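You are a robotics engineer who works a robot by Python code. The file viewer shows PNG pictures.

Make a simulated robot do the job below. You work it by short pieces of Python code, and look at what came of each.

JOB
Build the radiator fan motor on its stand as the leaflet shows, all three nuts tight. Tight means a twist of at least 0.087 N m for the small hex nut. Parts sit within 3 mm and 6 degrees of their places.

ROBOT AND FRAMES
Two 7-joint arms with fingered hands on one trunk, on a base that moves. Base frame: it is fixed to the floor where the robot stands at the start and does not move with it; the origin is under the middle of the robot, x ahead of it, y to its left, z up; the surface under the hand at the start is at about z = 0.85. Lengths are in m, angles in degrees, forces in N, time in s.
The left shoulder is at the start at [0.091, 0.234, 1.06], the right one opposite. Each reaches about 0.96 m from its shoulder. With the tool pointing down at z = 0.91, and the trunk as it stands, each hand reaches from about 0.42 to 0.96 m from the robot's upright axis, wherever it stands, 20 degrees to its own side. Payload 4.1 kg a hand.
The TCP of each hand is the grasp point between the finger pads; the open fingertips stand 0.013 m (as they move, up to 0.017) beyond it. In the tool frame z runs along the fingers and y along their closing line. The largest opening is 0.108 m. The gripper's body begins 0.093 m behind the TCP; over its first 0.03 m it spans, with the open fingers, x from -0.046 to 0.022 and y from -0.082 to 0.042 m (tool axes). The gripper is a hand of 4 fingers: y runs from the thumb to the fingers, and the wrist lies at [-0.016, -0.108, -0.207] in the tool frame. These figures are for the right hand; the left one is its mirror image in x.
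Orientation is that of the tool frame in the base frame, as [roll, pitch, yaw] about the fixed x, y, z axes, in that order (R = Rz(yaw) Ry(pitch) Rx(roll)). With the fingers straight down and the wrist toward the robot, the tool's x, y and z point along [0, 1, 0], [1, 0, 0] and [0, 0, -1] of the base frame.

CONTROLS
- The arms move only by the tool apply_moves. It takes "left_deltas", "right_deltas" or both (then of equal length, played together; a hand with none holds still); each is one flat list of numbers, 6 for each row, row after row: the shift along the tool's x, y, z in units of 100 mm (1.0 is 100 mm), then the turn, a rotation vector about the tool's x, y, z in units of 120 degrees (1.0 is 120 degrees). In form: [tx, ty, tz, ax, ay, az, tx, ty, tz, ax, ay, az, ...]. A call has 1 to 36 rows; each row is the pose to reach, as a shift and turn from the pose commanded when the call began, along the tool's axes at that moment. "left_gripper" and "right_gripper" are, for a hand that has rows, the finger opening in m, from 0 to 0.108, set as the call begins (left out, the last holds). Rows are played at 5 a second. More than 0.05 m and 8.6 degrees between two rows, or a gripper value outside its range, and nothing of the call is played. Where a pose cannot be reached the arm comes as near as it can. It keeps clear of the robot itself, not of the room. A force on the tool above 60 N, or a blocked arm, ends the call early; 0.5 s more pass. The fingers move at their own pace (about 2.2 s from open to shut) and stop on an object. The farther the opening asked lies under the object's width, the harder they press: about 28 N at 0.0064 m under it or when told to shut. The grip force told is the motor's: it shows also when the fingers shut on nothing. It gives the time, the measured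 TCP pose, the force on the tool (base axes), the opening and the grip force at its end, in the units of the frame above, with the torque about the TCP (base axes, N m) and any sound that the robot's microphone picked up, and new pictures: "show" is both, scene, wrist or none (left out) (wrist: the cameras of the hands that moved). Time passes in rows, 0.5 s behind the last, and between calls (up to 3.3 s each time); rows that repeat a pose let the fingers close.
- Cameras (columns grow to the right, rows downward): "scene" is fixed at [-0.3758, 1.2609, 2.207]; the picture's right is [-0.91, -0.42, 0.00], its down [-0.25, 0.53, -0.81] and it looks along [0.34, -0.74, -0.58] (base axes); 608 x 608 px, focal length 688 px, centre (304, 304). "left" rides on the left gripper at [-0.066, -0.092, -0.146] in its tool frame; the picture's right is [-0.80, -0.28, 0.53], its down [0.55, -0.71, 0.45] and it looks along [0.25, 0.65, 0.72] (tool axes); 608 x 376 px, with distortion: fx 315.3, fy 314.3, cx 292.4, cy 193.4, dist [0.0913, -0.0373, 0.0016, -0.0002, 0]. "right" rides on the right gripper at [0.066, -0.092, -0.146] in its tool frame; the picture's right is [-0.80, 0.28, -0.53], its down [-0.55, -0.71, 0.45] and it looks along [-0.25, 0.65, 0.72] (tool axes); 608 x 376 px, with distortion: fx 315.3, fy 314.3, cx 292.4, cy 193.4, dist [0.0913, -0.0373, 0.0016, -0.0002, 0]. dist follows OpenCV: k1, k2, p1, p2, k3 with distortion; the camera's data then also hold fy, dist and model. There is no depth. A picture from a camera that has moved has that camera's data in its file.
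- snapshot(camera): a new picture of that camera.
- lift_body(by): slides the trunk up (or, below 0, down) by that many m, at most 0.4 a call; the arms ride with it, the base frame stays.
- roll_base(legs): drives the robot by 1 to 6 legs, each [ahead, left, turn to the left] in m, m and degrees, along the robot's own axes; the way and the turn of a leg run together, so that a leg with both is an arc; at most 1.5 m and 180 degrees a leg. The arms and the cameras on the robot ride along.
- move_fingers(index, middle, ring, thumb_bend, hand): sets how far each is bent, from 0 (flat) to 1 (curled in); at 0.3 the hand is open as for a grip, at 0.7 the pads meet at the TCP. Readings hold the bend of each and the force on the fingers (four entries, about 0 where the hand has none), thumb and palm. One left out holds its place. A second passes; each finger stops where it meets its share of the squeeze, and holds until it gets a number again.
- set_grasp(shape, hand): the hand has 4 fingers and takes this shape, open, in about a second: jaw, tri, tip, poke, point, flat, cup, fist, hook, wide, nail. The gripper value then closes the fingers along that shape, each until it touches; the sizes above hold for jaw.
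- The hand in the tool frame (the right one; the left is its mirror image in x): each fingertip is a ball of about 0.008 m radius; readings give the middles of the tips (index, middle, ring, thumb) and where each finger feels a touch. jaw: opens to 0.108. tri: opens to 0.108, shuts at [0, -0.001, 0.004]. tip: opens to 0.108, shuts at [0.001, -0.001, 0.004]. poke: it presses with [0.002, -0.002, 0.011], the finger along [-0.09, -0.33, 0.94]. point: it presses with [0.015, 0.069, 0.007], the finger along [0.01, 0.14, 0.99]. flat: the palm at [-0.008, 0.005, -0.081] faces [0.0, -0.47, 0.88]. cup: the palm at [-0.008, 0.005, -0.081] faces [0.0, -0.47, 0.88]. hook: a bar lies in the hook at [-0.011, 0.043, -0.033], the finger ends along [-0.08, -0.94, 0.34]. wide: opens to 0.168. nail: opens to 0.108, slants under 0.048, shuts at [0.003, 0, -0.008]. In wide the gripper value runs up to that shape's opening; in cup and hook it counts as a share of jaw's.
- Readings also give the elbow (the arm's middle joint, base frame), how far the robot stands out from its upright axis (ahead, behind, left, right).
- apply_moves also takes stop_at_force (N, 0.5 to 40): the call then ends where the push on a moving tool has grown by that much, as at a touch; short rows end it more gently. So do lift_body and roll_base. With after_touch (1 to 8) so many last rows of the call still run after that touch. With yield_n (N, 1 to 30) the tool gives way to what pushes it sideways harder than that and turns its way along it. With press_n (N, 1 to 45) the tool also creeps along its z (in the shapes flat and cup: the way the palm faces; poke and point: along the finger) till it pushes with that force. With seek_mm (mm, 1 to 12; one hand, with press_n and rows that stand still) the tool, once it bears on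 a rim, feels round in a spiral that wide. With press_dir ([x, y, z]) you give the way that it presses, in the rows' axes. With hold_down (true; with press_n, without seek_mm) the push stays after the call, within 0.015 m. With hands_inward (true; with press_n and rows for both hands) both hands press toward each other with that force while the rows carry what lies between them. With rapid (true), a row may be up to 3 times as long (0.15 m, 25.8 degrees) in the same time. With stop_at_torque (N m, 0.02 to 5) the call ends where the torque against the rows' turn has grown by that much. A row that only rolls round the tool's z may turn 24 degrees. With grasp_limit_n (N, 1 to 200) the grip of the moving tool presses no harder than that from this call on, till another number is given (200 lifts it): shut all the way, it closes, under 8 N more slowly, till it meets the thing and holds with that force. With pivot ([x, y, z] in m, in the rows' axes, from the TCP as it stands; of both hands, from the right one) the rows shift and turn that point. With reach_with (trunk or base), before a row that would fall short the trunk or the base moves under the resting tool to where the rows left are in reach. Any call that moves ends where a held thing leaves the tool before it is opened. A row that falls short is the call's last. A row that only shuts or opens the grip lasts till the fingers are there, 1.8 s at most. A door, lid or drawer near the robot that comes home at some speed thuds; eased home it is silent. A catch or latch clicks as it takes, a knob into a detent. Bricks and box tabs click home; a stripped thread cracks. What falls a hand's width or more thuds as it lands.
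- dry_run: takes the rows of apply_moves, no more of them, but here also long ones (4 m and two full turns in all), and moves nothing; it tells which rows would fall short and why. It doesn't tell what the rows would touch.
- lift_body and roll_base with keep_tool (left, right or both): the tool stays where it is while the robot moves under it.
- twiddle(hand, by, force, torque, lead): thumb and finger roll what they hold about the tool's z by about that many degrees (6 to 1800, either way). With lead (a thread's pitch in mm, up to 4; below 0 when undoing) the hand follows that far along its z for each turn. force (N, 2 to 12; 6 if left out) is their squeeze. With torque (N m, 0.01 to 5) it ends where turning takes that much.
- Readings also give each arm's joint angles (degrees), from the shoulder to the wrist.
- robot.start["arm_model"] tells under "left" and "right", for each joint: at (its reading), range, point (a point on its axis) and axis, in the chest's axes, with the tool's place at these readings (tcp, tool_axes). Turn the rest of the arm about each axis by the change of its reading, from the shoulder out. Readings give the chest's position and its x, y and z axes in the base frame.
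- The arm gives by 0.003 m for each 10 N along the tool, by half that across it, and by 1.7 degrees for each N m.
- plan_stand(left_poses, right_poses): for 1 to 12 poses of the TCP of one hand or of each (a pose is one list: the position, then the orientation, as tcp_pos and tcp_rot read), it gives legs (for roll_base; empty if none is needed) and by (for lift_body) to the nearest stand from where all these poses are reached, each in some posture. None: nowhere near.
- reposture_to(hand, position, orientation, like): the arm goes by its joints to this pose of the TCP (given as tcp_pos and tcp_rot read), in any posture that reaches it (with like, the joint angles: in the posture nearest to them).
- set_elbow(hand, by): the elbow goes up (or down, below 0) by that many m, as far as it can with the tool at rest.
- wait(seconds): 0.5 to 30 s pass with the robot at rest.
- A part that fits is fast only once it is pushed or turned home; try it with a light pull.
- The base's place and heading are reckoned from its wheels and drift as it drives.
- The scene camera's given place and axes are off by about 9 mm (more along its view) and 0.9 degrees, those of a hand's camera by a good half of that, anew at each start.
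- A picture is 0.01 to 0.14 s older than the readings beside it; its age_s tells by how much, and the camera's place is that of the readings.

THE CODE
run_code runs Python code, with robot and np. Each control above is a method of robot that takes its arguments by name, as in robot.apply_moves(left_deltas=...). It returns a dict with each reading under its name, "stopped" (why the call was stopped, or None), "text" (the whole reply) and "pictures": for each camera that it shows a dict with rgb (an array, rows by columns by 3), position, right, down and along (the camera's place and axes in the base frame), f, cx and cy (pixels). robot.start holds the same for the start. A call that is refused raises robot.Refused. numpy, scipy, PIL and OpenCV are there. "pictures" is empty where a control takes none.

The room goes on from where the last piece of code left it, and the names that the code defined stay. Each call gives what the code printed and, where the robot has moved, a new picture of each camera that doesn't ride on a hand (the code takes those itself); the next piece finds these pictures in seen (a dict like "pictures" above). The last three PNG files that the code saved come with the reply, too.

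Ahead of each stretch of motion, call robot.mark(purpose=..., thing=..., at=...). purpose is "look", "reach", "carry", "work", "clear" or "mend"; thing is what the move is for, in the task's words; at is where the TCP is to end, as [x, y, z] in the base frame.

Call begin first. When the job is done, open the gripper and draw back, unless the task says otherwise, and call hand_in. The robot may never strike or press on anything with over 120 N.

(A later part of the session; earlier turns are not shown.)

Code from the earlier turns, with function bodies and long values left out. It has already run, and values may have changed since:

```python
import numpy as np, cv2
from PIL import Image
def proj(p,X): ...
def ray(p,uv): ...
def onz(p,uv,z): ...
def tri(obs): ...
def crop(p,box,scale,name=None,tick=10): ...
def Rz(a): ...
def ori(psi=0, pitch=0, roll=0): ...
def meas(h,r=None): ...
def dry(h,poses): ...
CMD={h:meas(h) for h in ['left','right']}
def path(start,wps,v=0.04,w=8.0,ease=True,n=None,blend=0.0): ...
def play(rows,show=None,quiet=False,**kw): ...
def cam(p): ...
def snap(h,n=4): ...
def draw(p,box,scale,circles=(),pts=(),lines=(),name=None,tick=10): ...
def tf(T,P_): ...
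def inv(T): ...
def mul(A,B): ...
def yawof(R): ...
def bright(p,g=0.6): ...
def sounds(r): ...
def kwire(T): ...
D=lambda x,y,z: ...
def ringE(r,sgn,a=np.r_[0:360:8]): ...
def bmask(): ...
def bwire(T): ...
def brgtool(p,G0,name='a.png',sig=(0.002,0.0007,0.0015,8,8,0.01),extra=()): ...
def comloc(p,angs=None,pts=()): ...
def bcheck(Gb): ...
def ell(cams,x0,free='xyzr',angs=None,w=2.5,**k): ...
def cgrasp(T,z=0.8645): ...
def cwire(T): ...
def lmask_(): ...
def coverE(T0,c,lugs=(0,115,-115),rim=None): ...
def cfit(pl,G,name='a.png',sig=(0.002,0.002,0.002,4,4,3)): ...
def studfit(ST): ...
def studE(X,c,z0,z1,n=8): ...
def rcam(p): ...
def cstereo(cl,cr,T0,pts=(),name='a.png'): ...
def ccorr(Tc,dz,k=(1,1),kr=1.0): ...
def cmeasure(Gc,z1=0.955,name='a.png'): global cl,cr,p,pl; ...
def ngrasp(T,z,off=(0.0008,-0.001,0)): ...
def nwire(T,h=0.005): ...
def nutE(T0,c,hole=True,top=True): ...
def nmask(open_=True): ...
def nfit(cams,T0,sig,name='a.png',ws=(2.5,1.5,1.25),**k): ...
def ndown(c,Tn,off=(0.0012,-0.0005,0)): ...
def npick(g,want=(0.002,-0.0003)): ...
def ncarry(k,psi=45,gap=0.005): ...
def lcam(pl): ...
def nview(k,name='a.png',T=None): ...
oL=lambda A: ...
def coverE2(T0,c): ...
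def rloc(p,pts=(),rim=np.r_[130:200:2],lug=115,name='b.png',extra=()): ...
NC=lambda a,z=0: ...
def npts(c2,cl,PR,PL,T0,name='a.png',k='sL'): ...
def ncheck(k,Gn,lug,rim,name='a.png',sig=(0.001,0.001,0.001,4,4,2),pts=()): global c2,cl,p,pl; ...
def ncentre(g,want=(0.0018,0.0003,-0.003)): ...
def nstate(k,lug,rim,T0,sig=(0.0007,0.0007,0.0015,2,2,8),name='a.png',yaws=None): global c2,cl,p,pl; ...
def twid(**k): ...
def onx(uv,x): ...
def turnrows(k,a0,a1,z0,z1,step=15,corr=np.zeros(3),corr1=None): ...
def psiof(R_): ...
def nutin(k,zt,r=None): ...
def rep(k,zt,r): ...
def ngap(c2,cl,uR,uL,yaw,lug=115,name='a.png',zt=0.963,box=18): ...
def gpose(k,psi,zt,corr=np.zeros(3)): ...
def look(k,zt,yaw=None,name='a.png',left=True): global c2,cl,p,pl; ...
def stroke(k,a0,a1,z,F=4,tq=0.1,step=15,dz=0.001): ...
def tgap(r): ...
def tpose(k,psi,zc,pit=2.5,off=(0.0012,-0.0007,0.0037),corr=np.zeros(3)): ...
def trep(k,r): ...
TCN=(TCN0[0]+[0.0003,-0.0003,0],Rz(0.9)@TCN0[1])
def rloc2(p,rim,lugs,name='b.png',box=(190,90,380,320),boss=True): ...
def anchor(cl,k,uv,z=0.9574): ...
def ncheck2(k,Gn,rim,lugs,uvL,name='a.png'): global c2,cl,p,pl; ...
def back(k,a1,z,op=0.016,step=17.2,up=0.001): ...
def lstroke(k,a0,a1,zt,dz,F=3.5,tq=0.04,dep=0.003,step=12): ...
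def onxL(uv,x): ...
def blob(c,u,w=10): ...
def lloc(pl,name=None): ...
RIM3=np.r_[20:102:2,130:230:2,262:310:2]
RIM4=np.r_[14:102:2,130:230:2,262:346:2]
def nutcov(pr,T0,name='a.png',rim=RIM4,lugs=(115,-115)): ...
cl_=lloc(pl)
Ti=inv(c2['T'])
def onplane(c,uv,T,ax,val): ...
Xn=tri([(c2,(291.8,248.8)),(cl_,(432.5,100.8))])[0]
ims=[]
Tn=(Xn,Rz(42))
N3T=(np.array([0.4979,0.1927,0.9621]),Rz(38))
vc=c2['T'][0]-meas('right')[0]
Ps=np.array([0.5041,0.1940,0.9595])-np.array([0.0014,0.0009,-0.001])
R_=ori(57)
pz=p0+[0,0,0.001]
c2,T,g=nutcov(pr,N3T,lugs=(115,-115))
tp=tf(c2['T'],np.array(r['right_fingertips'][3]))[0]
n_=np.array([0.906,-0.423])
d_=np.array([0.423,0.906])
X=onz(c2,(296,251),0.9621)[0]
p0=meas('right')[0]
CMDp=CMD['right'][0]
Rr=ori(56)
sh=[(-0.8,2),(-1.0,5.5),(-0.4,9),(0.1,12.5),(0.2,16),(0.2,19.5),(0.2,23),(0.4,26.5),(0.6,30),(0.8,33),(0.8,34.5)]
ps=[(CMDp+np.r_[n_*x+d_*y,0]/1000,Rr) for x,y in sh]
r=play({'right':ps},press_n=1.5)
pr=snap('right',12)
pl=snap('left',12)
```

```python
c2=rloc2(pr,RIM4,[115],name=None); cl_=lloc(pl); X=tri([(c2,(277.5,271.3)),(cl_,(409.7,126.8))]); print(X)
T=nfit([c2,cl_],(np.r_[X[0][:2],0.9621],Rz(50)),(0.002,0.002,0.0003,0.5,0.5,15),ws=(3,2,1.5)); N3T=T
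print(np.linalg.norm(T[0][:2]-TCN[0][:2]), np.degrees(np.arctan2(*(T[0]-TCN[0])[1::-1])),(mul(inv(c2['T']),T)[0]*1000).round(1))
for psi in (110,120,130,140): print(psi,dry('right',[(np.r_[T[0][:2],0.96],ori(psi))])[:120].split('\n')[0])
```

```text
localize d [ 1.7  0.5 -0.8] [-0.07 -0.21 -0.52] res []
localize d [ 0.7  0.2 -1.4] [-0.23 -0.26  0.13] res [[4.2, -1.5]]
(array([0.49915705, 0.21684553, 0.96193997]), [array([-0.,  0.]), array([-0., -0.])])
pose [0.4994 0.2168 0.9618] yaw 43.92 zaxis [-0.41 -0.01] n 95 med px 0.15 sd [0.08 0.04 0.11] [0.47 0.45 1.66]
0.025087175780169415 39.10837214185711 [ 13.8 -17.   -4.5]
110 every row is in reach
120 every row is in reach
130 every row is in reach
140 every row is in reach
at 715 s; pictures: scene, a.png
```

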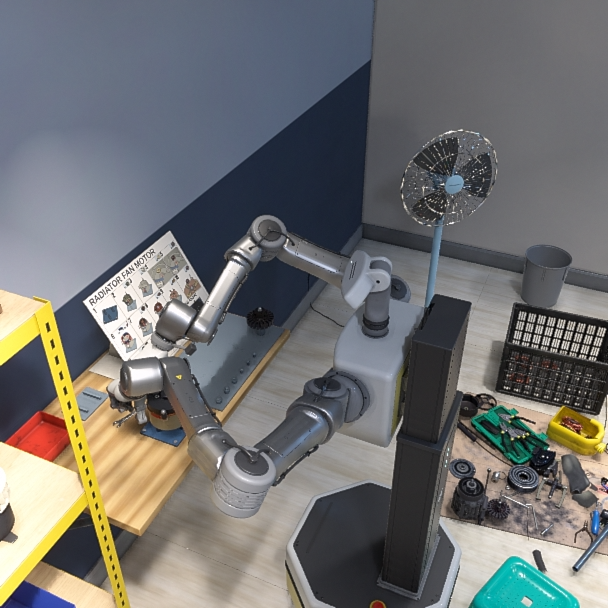

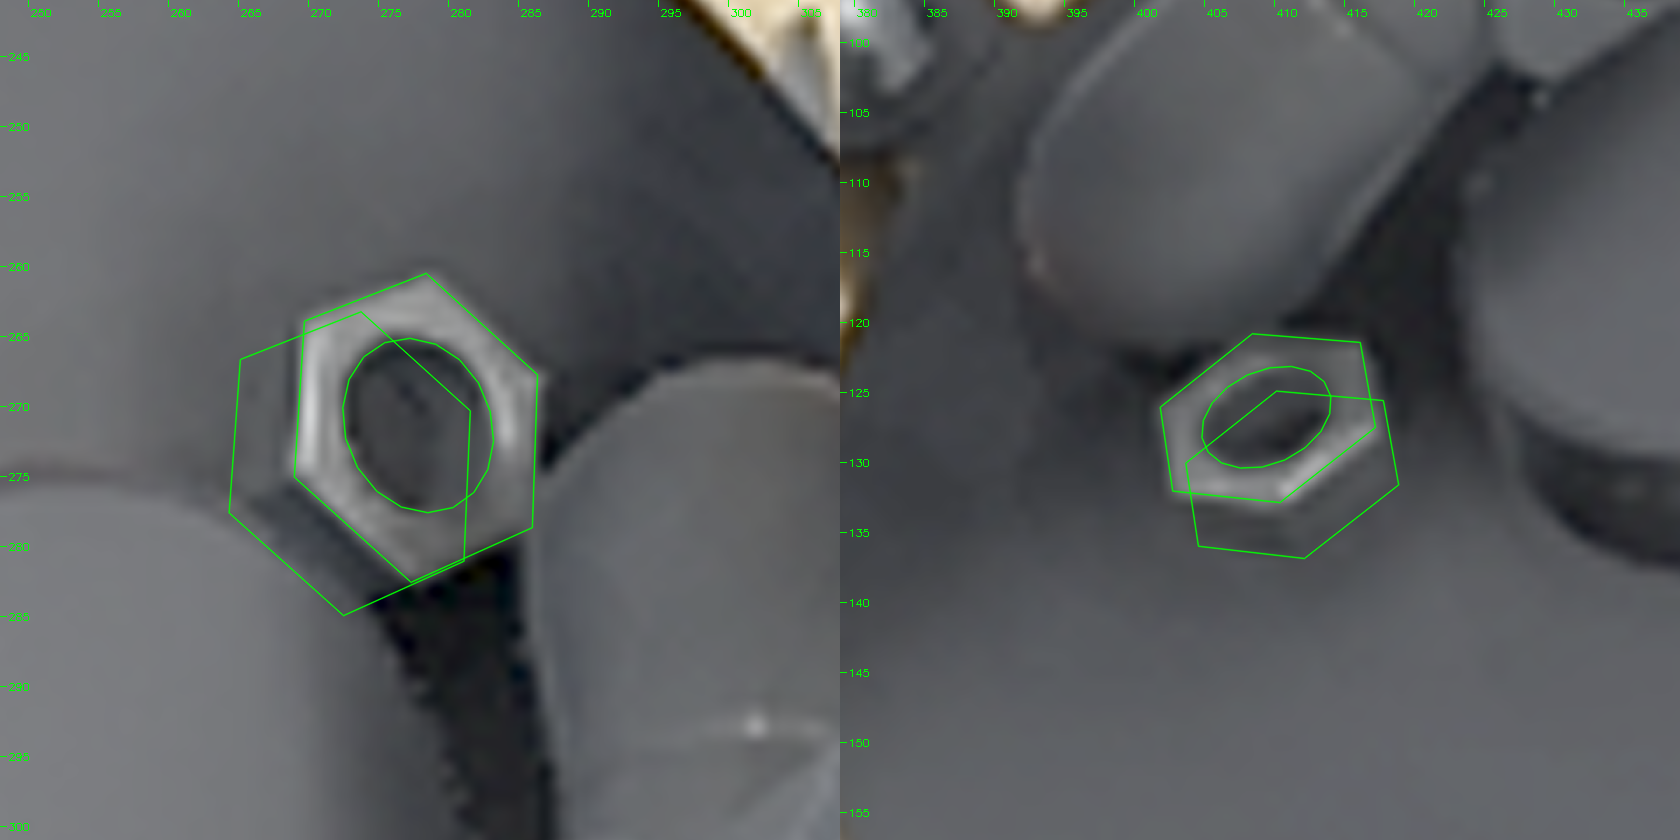

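```python
R_=ori(112); G=np.array([-0.0003,0.0,0]); Nc=np.r_[N3T[0][:2],0.9574]
Ph=Nc-R_@G+[0,0,0.0085]-np.array([0.0003,0.0013,-0.001])
p0,Rr=CMD['right']; p1=p0+Rr@np.array([-0.001,0,-0.005])
ps=[(p1,Rr)]+path((p1,Rr),[(np.r_[(p0[:2]*0.7+Ph[:2]*0.3),0.971],ori(70)),(np.r_[Ph[:2],0.971],ori(104)),(Ph,R_)],0.008,8.2,True,blend=0.4)
print(len(ps),dry('right',ps)[:60])
robot.mark(purpose='reach',thing='third hex nut',at=[float(v) for v in Nc-R_@G])
r=play({'right':ps},right_gripper=0.015); sounds(r); print(r['right_fingertips'])
pr=snap('right',12); c2,T,g=nutcov(pr,N3T); print('boss in tool',(tf(inv(c2['T']),TCN[0])[0]*1000).round(1))
```

```text
9 every row is in reach
right fingertips at the last pose, as 
t=717.5 stopped=None
 right p=[0.4981, 0.2155, 0.9686] rpy=[179.3, 0.0, -158.0] psi=112.0 F=[-0.9, 0.4, 0.5] T=[-0.03, -0.03, -0.02] open=0.0151 gf=0.1 elbow=[0.4131, -0.1964, 1.1412] q=[103.8, 9.4, -65.2, 68.9, 117.6, -66.3, -33.1]
  right joints allow a turn about the tool's z of: [90.0, -30.0]
  meas-cmd right [-0.8  0.1  1.7] [0.65 0.26 0.  ]
[[0.0021, 0.016, -0.0066], [-0.0091, -0.0053, -0.0509], [-0.0271, -0.008, -0.0599], [0.0016, -0.016, -0.0102]]
localize d [ 1.7  1.5 -1.5] [-0.13  0.06 -0.61] res []
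pose [0.4993 0.2172 0.9618] yaw 41.19 zaxis [-0.4   0.02] n 34 med px 0.13 sd [0.07 0.1  0.1 ] [0.29 0.3  2.49]
nut top in tool [0.87 0.3  4.87] yaw rel -10.255360708427958 tcp vis [0.5002 0.2172 0.9667] stud in tool [-30.7 -30.4   0.2]
boss in tool [24.7 -7.7  9.2]
at 717 s; pictures: scene, b.png, a.png
```

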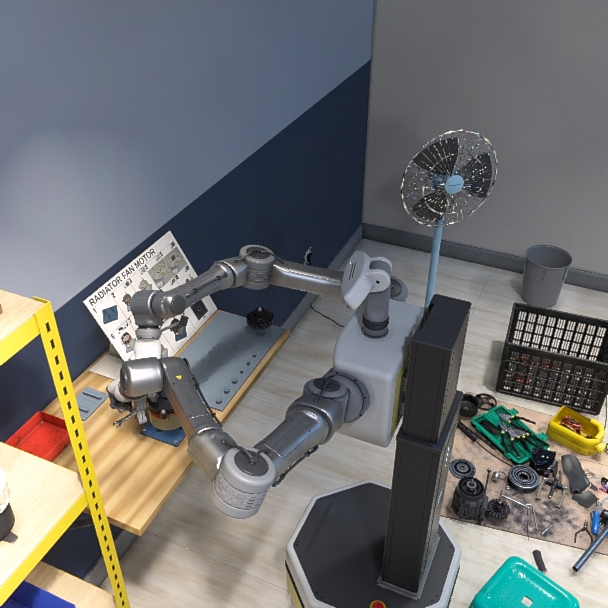

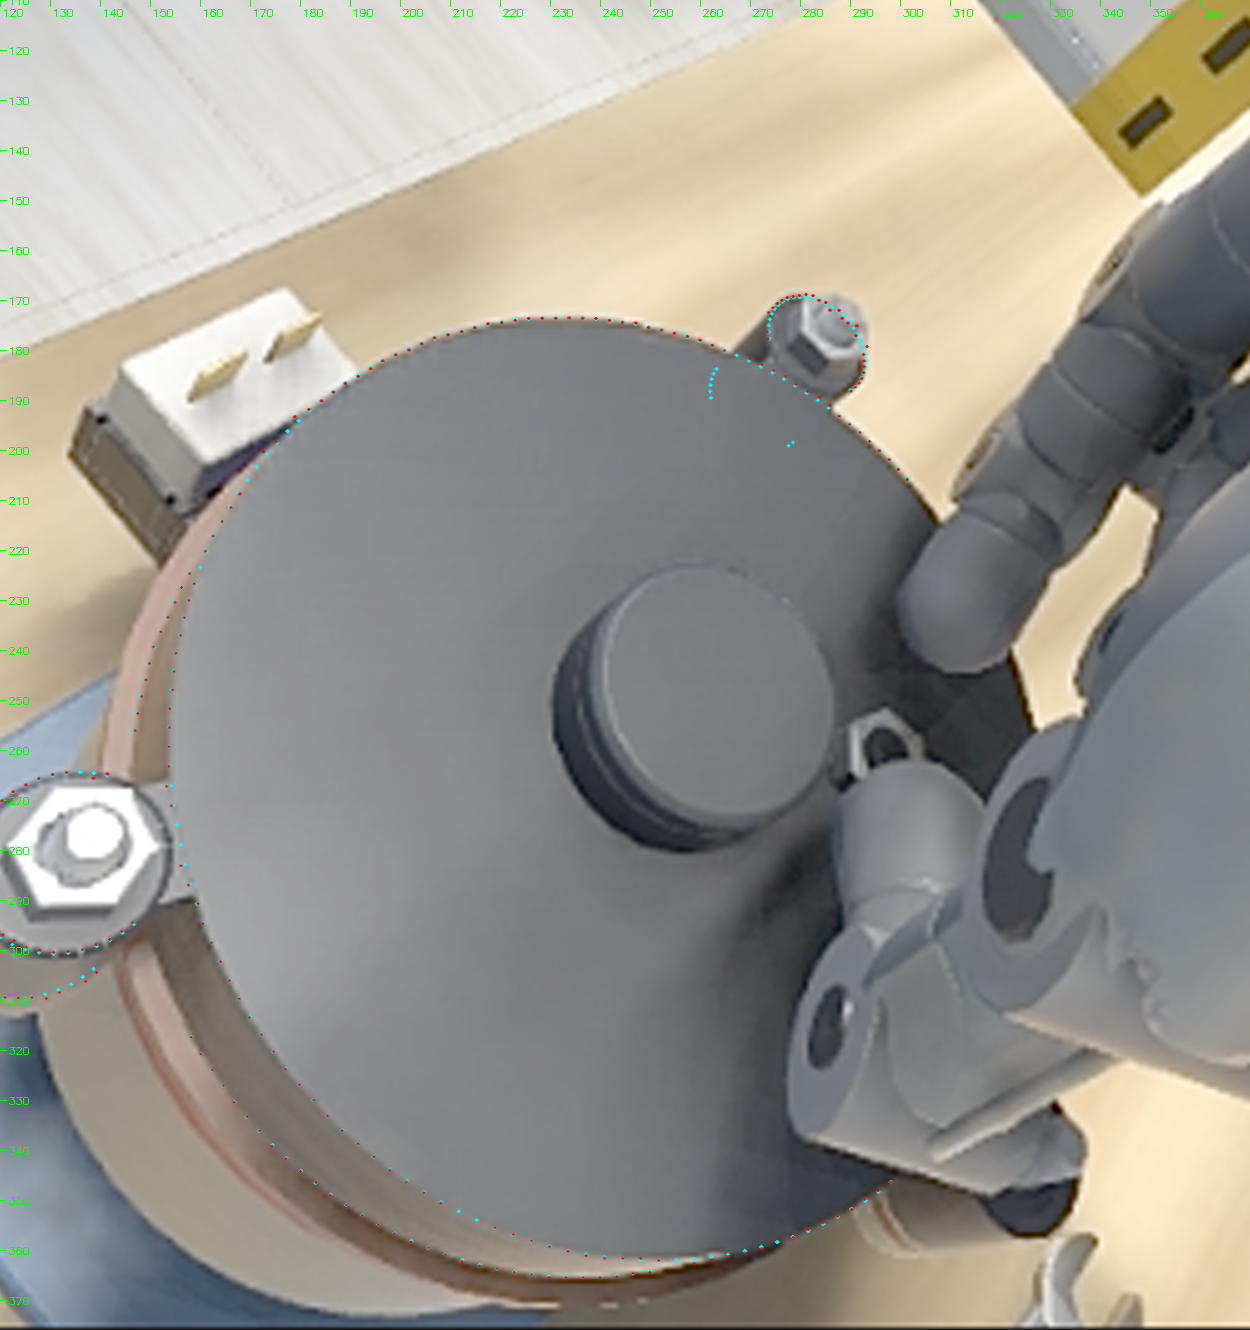

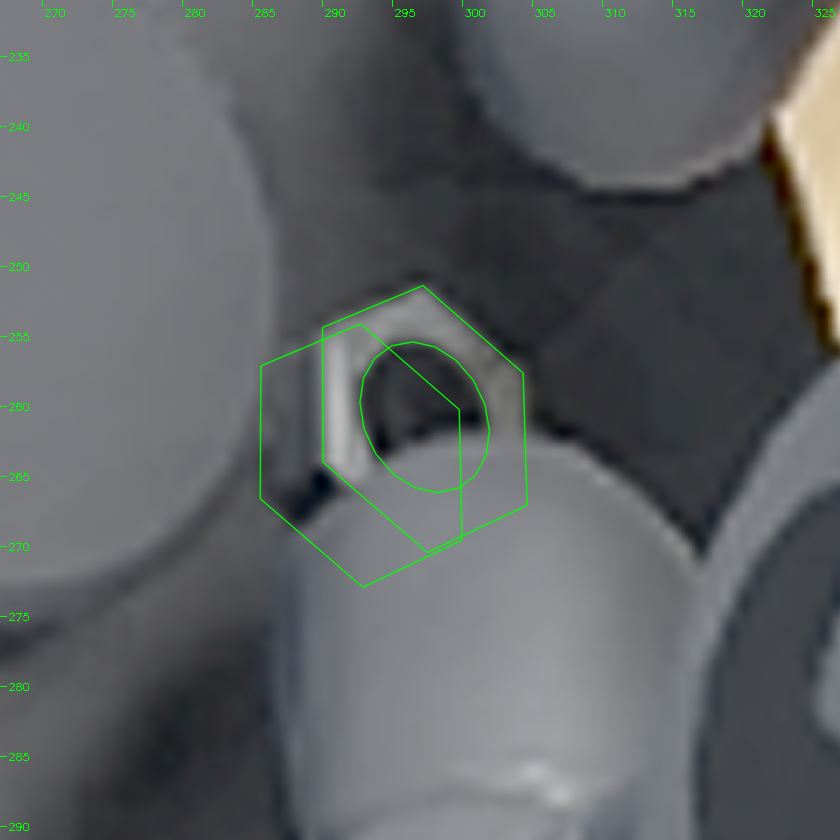

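```python
p0,Rr=CMD['right']; P1=p0+Rr@np.array([0.0008,0,0.0068])
r=play({'right':[((p0+P1)/2,Rr),(P1,Rr)]}); sounds(r); print(r['right_fingertips'])
pr=snap('right',12); c2,T,g=nutcov(pr,N3T); print('boss in tool',(tf(inv(c2['T']),TCN[0])[0]*1000).round(1))
```

```text
t=718.2 stopped=None
 right p=[0.4983, 0.216, 0.9615] rpy=[179.4, 0.0, -158.1] psi=111.9 F=[-0.2, 0.6, 0.0] T=[0.0, 0.01, 0.01] open=0.0151 gf=0.1 elbow=[0.4123, -0.1939, 1.1466] q=[104.1, 9.5, -66.8, 69.1, 118.6, -65.1, -33.4]
  right joints allow a turn about the tool's z of: [90.0, -30.0]
  meas-cmd right [0.2 0.9 1.4] [ 0.56  0.22 -0.1 ]
[[0.0031, 0.0161, -0.0071], [-0.0091, -0.0053, -0.0509], [-0.0271, -0.008, -0.0599], [0.0016, -0.016, -0.0102]]
localize d [ 1.9  1.  -1.3] [-0.12 -0.08 -0.54] res []
pose [0.4992 0.2173 0.9618] yaw 40.35 zaxis [-0.45 -0.03] n 39 med px 0.15 sd [0.07 0.11 0.1 ] [0.29 0.3  2.67]
nut top in tool [ 0.61  0.69 -1.68] yaw rel -11.019002226162911 tcp vis [0.5    0.2169 0.9602] stud in tool [-31.  -30.1  -6.3]
boss in tool [24.4 -7.5  2.7]
at 718 s; pictures: scene, b.png, a.png
```

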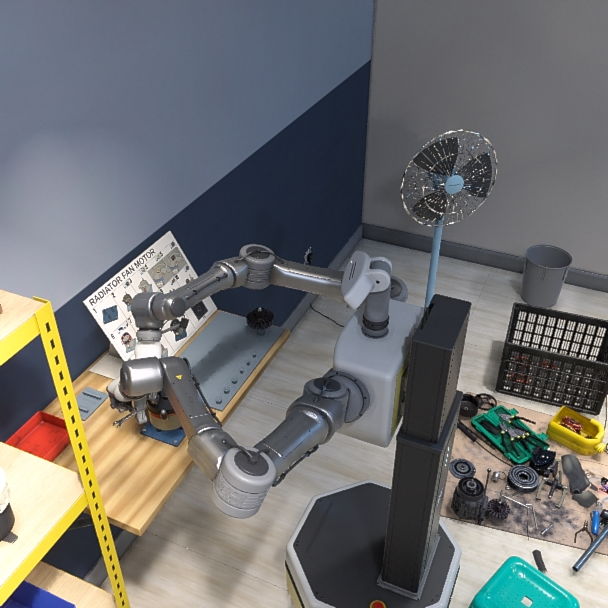

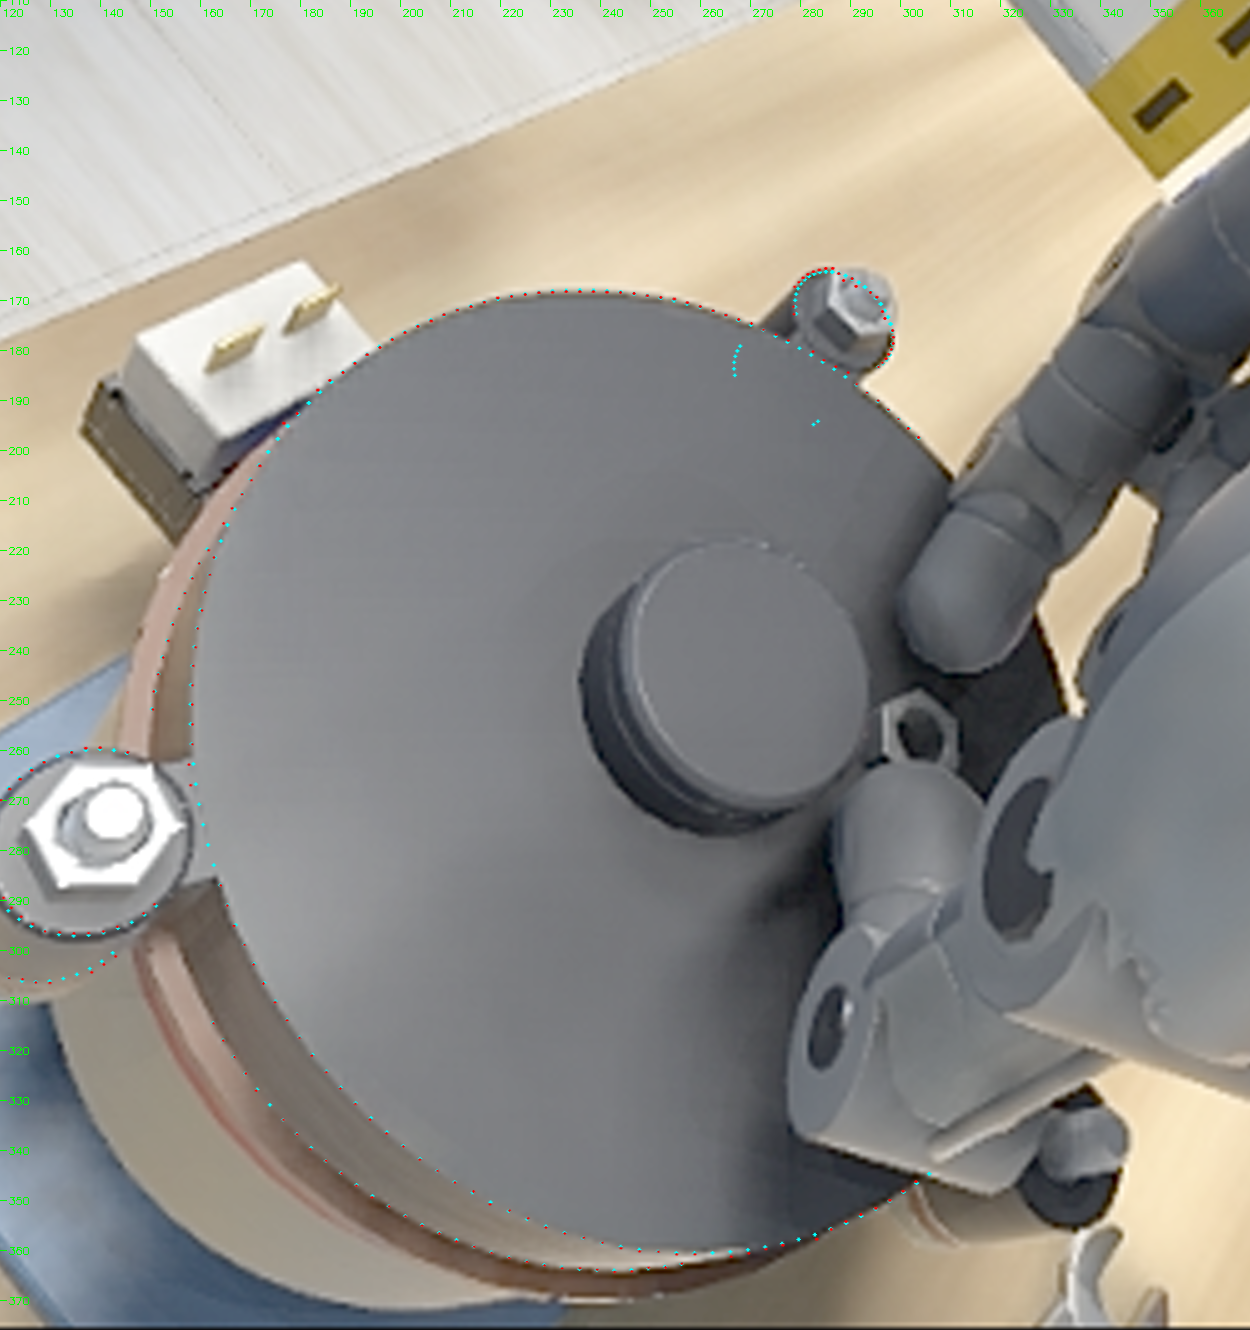

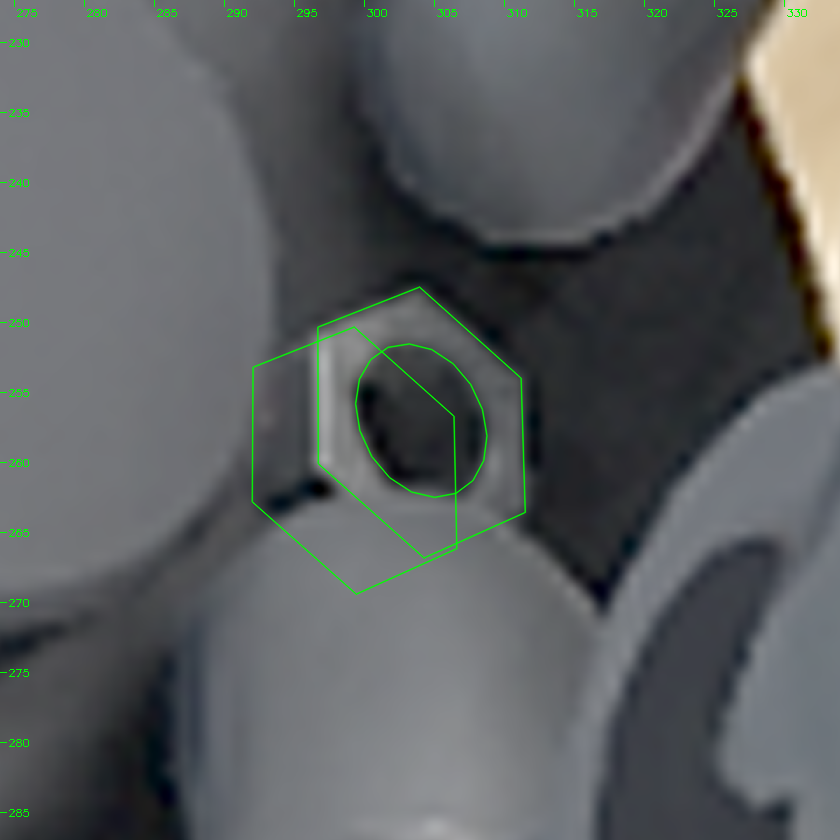

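```python
p0,Rr=CMD['right']
sh=[(0.3,1.5,1.4),(0.4,4.5,1.7),(0.4,7.5,1.7),(0.4,10.5,1.7),(0.5,13.5,1.7),(0.6,16.5,1.7),(0.7,19,1.7),(0.7,20,1.7)]
ps=[(p0+Rr@np.array(s)/1000,Rr) for s in sh]
robot.mark(purpose='mend',thing='third hex nut (slide it clear of the boss)',at=[float(v) for v in ps[-1][0]])
r=play({'right':ps}); sounds(r); print(r['right_finger forces'],r['right_fingertips'])
pr=snap('right',12); pl=snap('left',12)
Image.fromarray(np.hstack([crop(cam(bright(pr,0.45)),(250,200,350,300),9),crop(cam(bright(pl,0.45)),(360,70,460,170),9)])).save('b.png')
```

```text
t=720.1 stopped=None
 right p=[0.4904, 0.234, 0.9588] rpy=[179.9, 0.0, -158.1] psi=111.9 F=[-0.3, -0.4, 1.8] T=[-0.03, 0.0, 0.02] open=0.0151 gf=0.1 elbow=[0.4027, -0.1758, 1.1427] q=[105.0, 6.8, -66.6, 66.8, 117.8, -65.2, -32.8]
  right joints allow a turn about the tool's z of: [80.0, -30.0]
  meas-cmd right [0.4 0.6 0.4] [ 0.09  0.04 -0.1 ]
[0.2, 0.0, 0.0, 0.0, 0.0, 0.1] [[0.0021, 0.0147, -0.0071], [-0.0091, -0.0053, -0.0509], [-0.0271, -0.008, -0.0599], [0.0016, -0.016, -0.0102]]
at 720 s; pictures: scene, b.png
```

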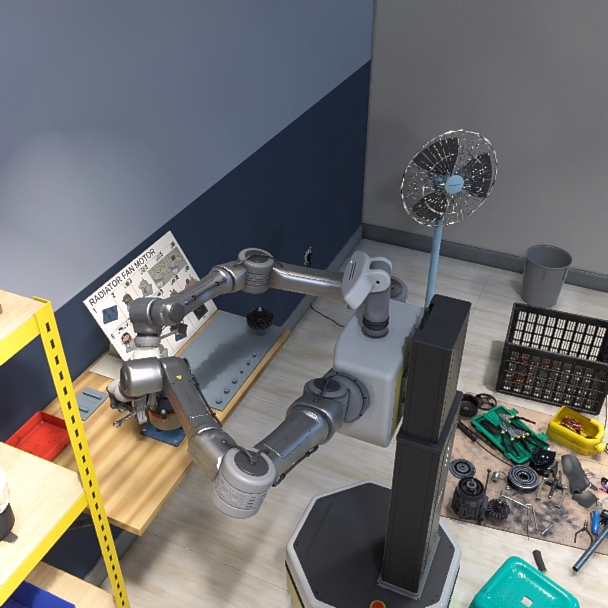

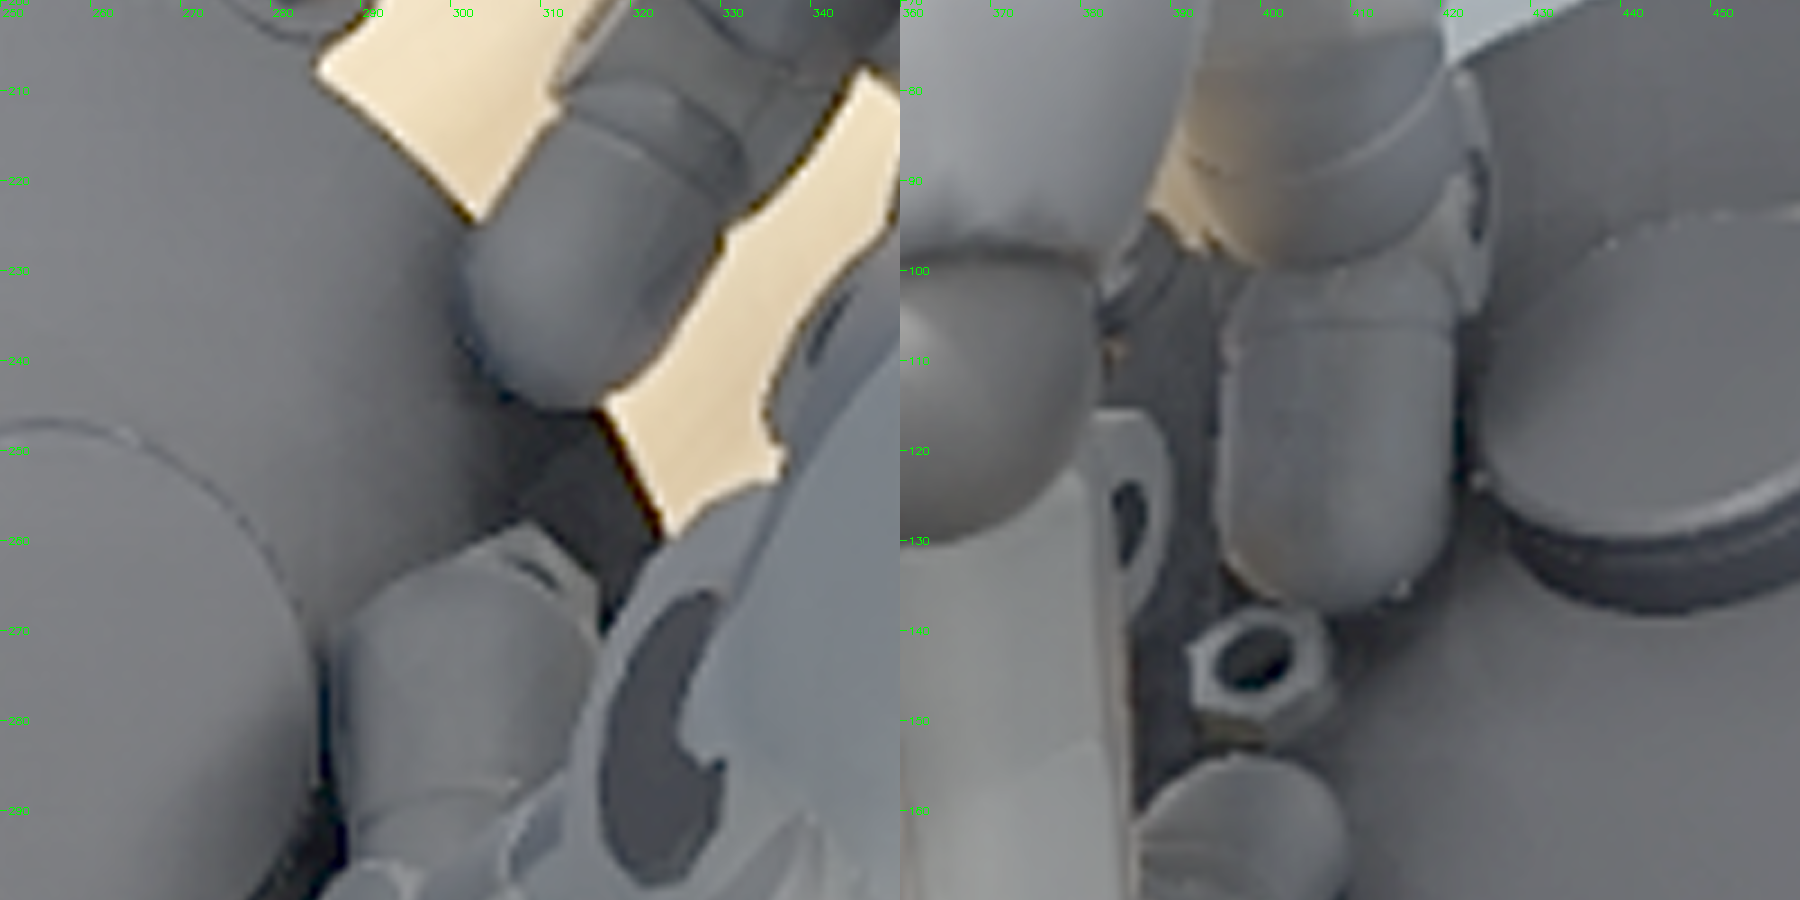

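```python
def both(pr,pl,T0,sig=(0.002,0.002,0.0003,0.5,0.5,15),useR=False,rim=RIM3):
    c2=rloc2(pr,rim,[115,-115],name=None); cl_=lloc(pl)
    T=nfit([c2,cl_] if useR else [cl_],T0,sig,ws=(3,2,1.5),name=None); ims=[]
    for q in (c2,cl_):
        u=proj(q,T[0])[0].round().astype(int); ims.append(draw(q,(u[0]-20,u[1]-20,u[0]+20,u[1]+20),20,lines=nwire(T),tick=5))
    Image.fromarray(np.hstack(ims)).save('a.png'); g=mul(inv(c2['T']),T)
    print('nut top in tool',(g[0]*1000).round(2),'yaw rel %.1f'%((yawof(T[1])-psiof(c2['T'][1])+30)%60-30),'tcp vis',c2['T'][0].round(4),'boss in tool',(tf(inv(c2['T']),TCN[0])[0]*1000).round(1))
    return c2,cl_,T,g
cl_=lloc(pl); X=onz(cl_,(399.4,143.2),0.9620)[0]
c2,cl_,T,g=both(pr,pl,(X,Rz(43))); N3T=T
```

```text
localize d [ 0.4  0.3 -1.8] [-0.29 -0.42  0.14] res [[3.9, -0.6]]
localize d [ 1.6  1.  -1.5] [-0.07 -0.07 -0.82] res []
localize d [ 0.4  0.3 -1.8] [-0.29 -0.42  0.14] res [[3.9, -0.6]]
pose [0.497  0.2315 0.962 ] yaw 42.09 zaxis [-0.15 -0.14] n 50 med px 0.19 sd [0.22 0.15 0.3 ] [0.48 0.48 2.78]
nut top in tool [-2.84 -5.1  -4.19] yaw rel -9.0 tcp vis [0.4925 0.2352 0.9578] boss in tool [ 24.  -27.4   0.3]
at 720 s; pictures: a.png
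```

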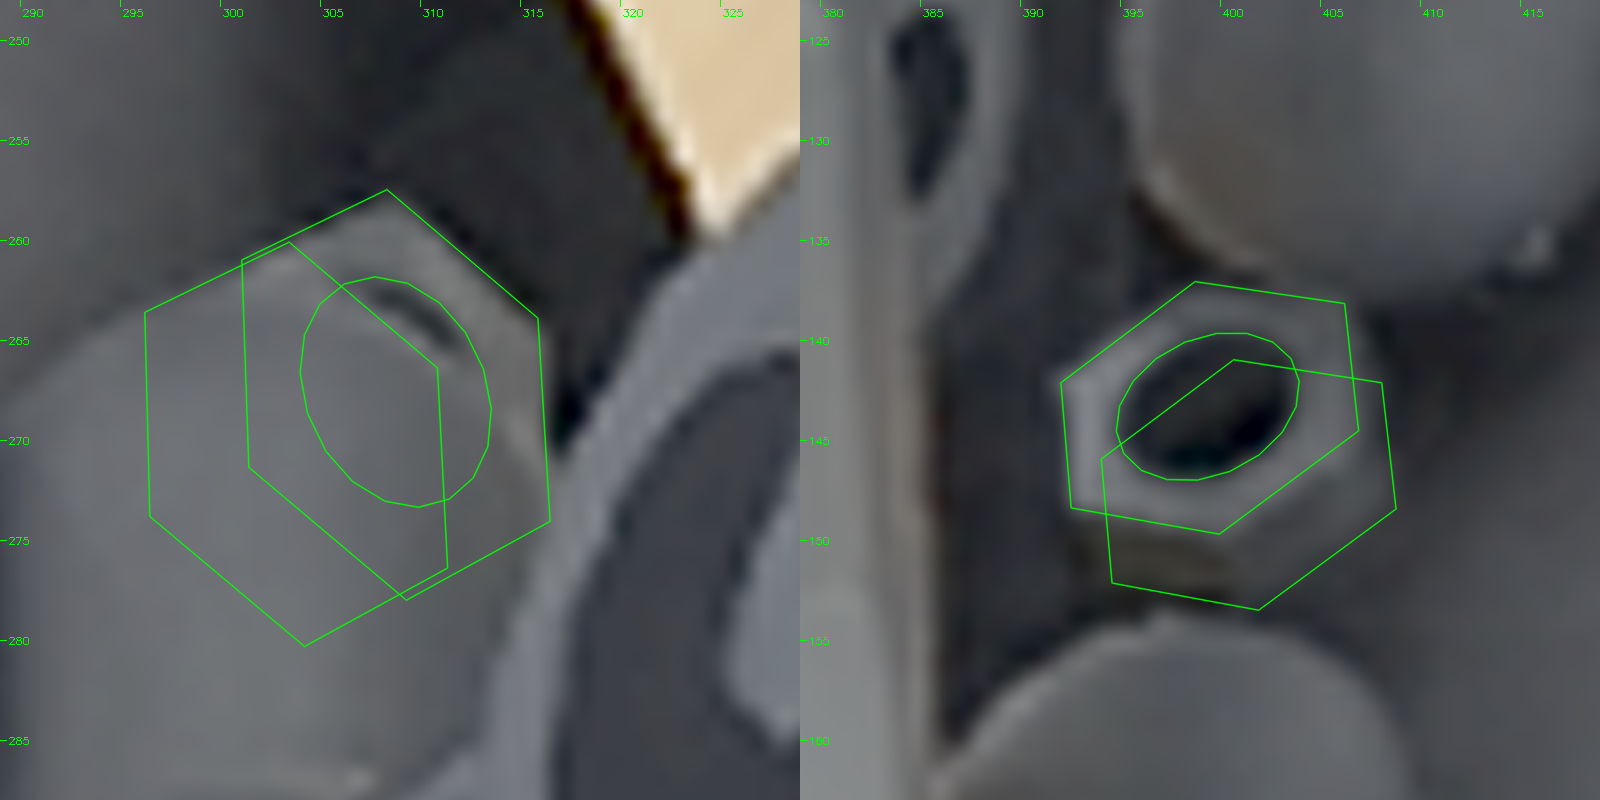

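```python
p0,Rr=CMD['right']; dv=p0-c2['T'][0]; dpsi=psiof(Rr)-psiof(c2['T'][1]); print(dv,dpsi)
R_=ori(103.5); P1=N3T[0]-R_@np.array([-0.001,0.0002,-0.003])+dv; R1=ori(103.5+dpsi)
robot.mark(purpose='reach',thing='third hex nut',at=[float(v) for v in P1])
r=play({'right':[((p0+P1)/2,ori(108)),(P1,R1)]}); sounds(r); print(r['right_fingertips'])
pr=snap('right',12); pl=snap('left',12); c2,cl_,T,g=both(pr,pl,N3T)
```

```text
[-0.00248467 -0.00179265  0.00061525] 0.8892878956967252
t=721.2 stopped=None
 right p=[0.4932, 0.2305, 0.9591] rpy=[179.3, 0.1, -165.5] psi=104.5 F=[-0.9, 0.1, 0.3] T=[0.0, -0.05, 0.01] open=0.0151 gf=0.1 elbow=[0.4103, -0.1949, 1.1498] q=[105.3, 9.9, -69.4, 72.8, 114.8, -59.3, -22.7]
  right joints allow a turn about the tool's z of: [80.0, -30.0]
  meas-cmd right [-0.3  1.2 -0.5] [0.7  0.08 0.11]
[[0.0021, 0.0147, -0.0071], [-0.0091, -0.0053, -0.0509], [-0.0271, -0.008, -0.0599], [0.0016, -0.016, -0.0102]]
localize d [ 1.4  1.4 -1.1] [-0.16  0.01 -0.67] res []
localize d [-0.5  1.  -0.5] [ 0.02 -0.3   0.07] res [[4.4, -2.2]]
pose [0.4975 0.2314 0.962 ] yaw 41.35 zaxis [-0.29 -0.23] n 42 med px 0.16 sd [0.22 0.15 0.3 ] [0.49 0.49 3.17]
nut top in tool [-2.02 -0.42 -3.63] yaw rel -2.5 tcp vis [0.4954 0.2313 0.9584] boss in tool [ 22.2 -25.7   0.7]
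at 721 s; pictures: scene, a.png
```

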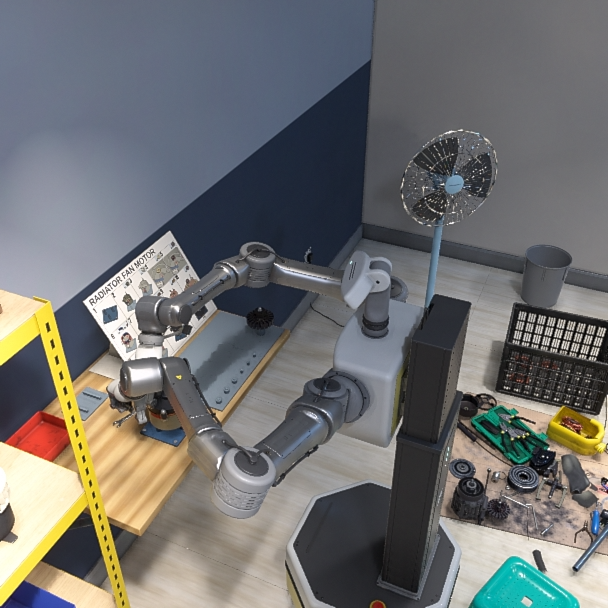

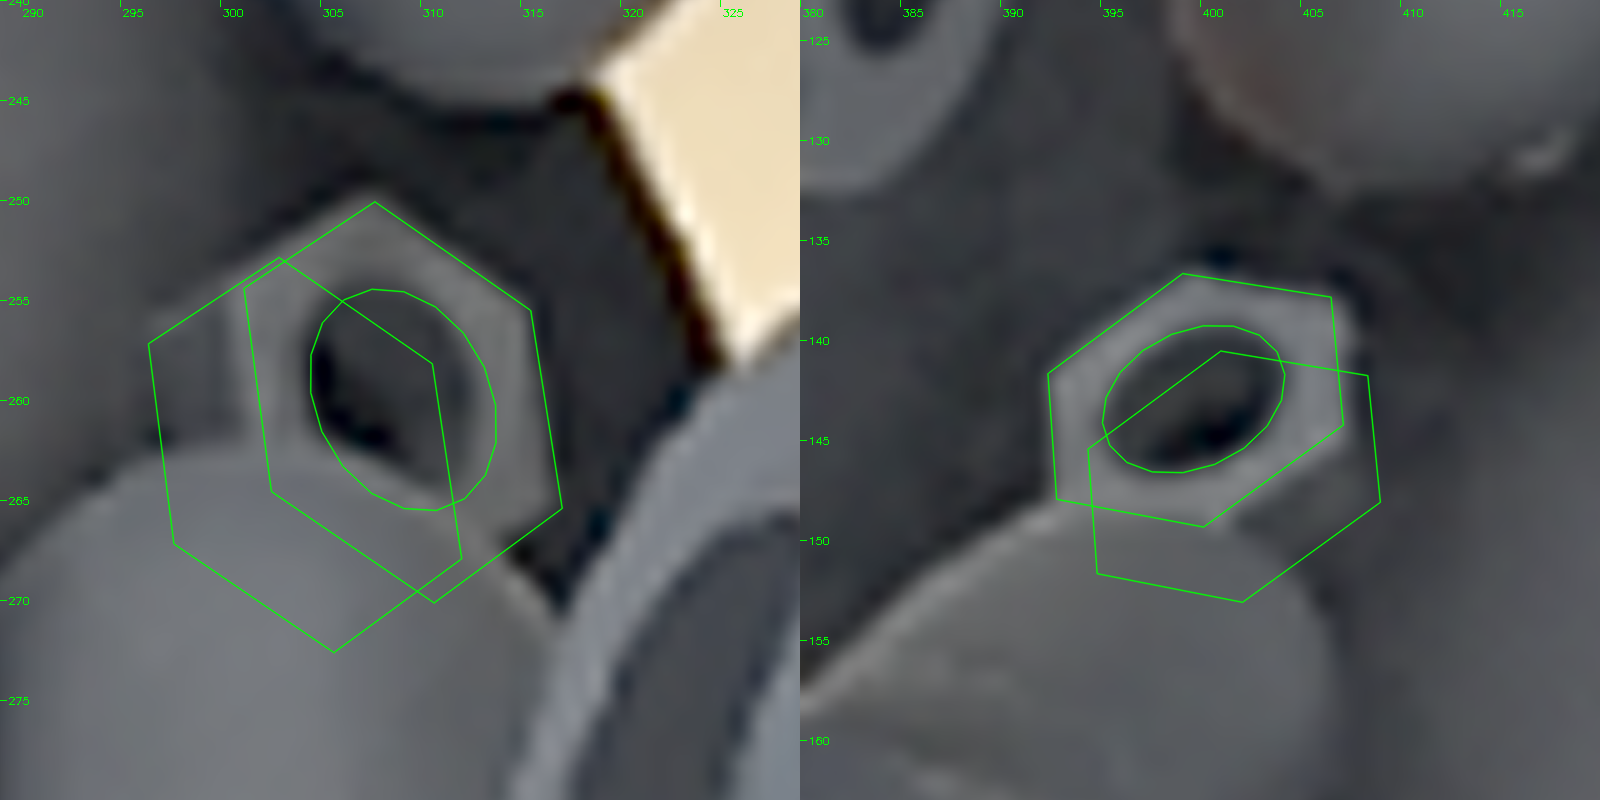

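```python
p0,Rr=CMD['right']; P1=p0+Rr@np.array([-0.0005,-0.0003,-0.0002])
r=play({'right':[(P1,Rr)]*3},right_gripper=0.0,grasp_limit_n=3); sounds(r); print(r['right_finger forces'],r['right_fingertips'],tgap(r))
pr=snap('right',12); pl=snap('left',12); c2=rloc2(pr,RIM3,[115,-115],name=None); cl_=lloc(pl)
ims=[]
for q in (c2,cl_):
    u=proj(q,T[0])[0].round().astype(int); ims.append(draw(q,(u[0]-22,u[1]-22,u[0]+22,u[1]+22),20,lines=nwire(T),tick=5))
Image.fromarray(np.hstack(ims)).save('a.png'); print((mul(inv(c2['T']),T)[0]*1000).round(2))
```

```text
t=722.7 stopped=None
 right p=[0.4943, 0.2289, 0.9605] rpy=[179.8, 0.0, -165.7] psi=104.3 F=[-0.5, 0.8, 1.7] T=[0.0, -0.03, 0.06] open=0.0002 gf=3.6 elbow=[0.4103, -0.1949, 1.1498] q=[105.4, 9.9, -69.5, 72.6, 114.8, -59.6, -22.6]
  left_mean force: [-0.02, -0.23, -0.05]
  right_mean force: [0.07, 0.58, 1.18]
  right joints allow a turn about the tool's z of: [80.0, -30.0]
  meas-cmd right [ 0.2 -0.2  0.7] [ 0.19  0.05 -0.09]
[0.1, 0.0, 0.1, 0.0, 0.0, 0.1] [[0.0031, 0.0043, -0.008], [-0.0086, -0.004, -0.0547], [-0.0265, -0.0065, -0.0634], [0.0022, -0.0076, -0.0103]] 11.9
localize d [ 1.3  1.3 -1.9] [-0.19 -0.14 -0.71] res []
localize d [-0.5  0.8 -1.8] [-0.23 -0.38  0.07] res [[4.2, -1.6]]
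[-1.75  0.7  -3.16]
at 723 s; pictures: scene, a.png
```

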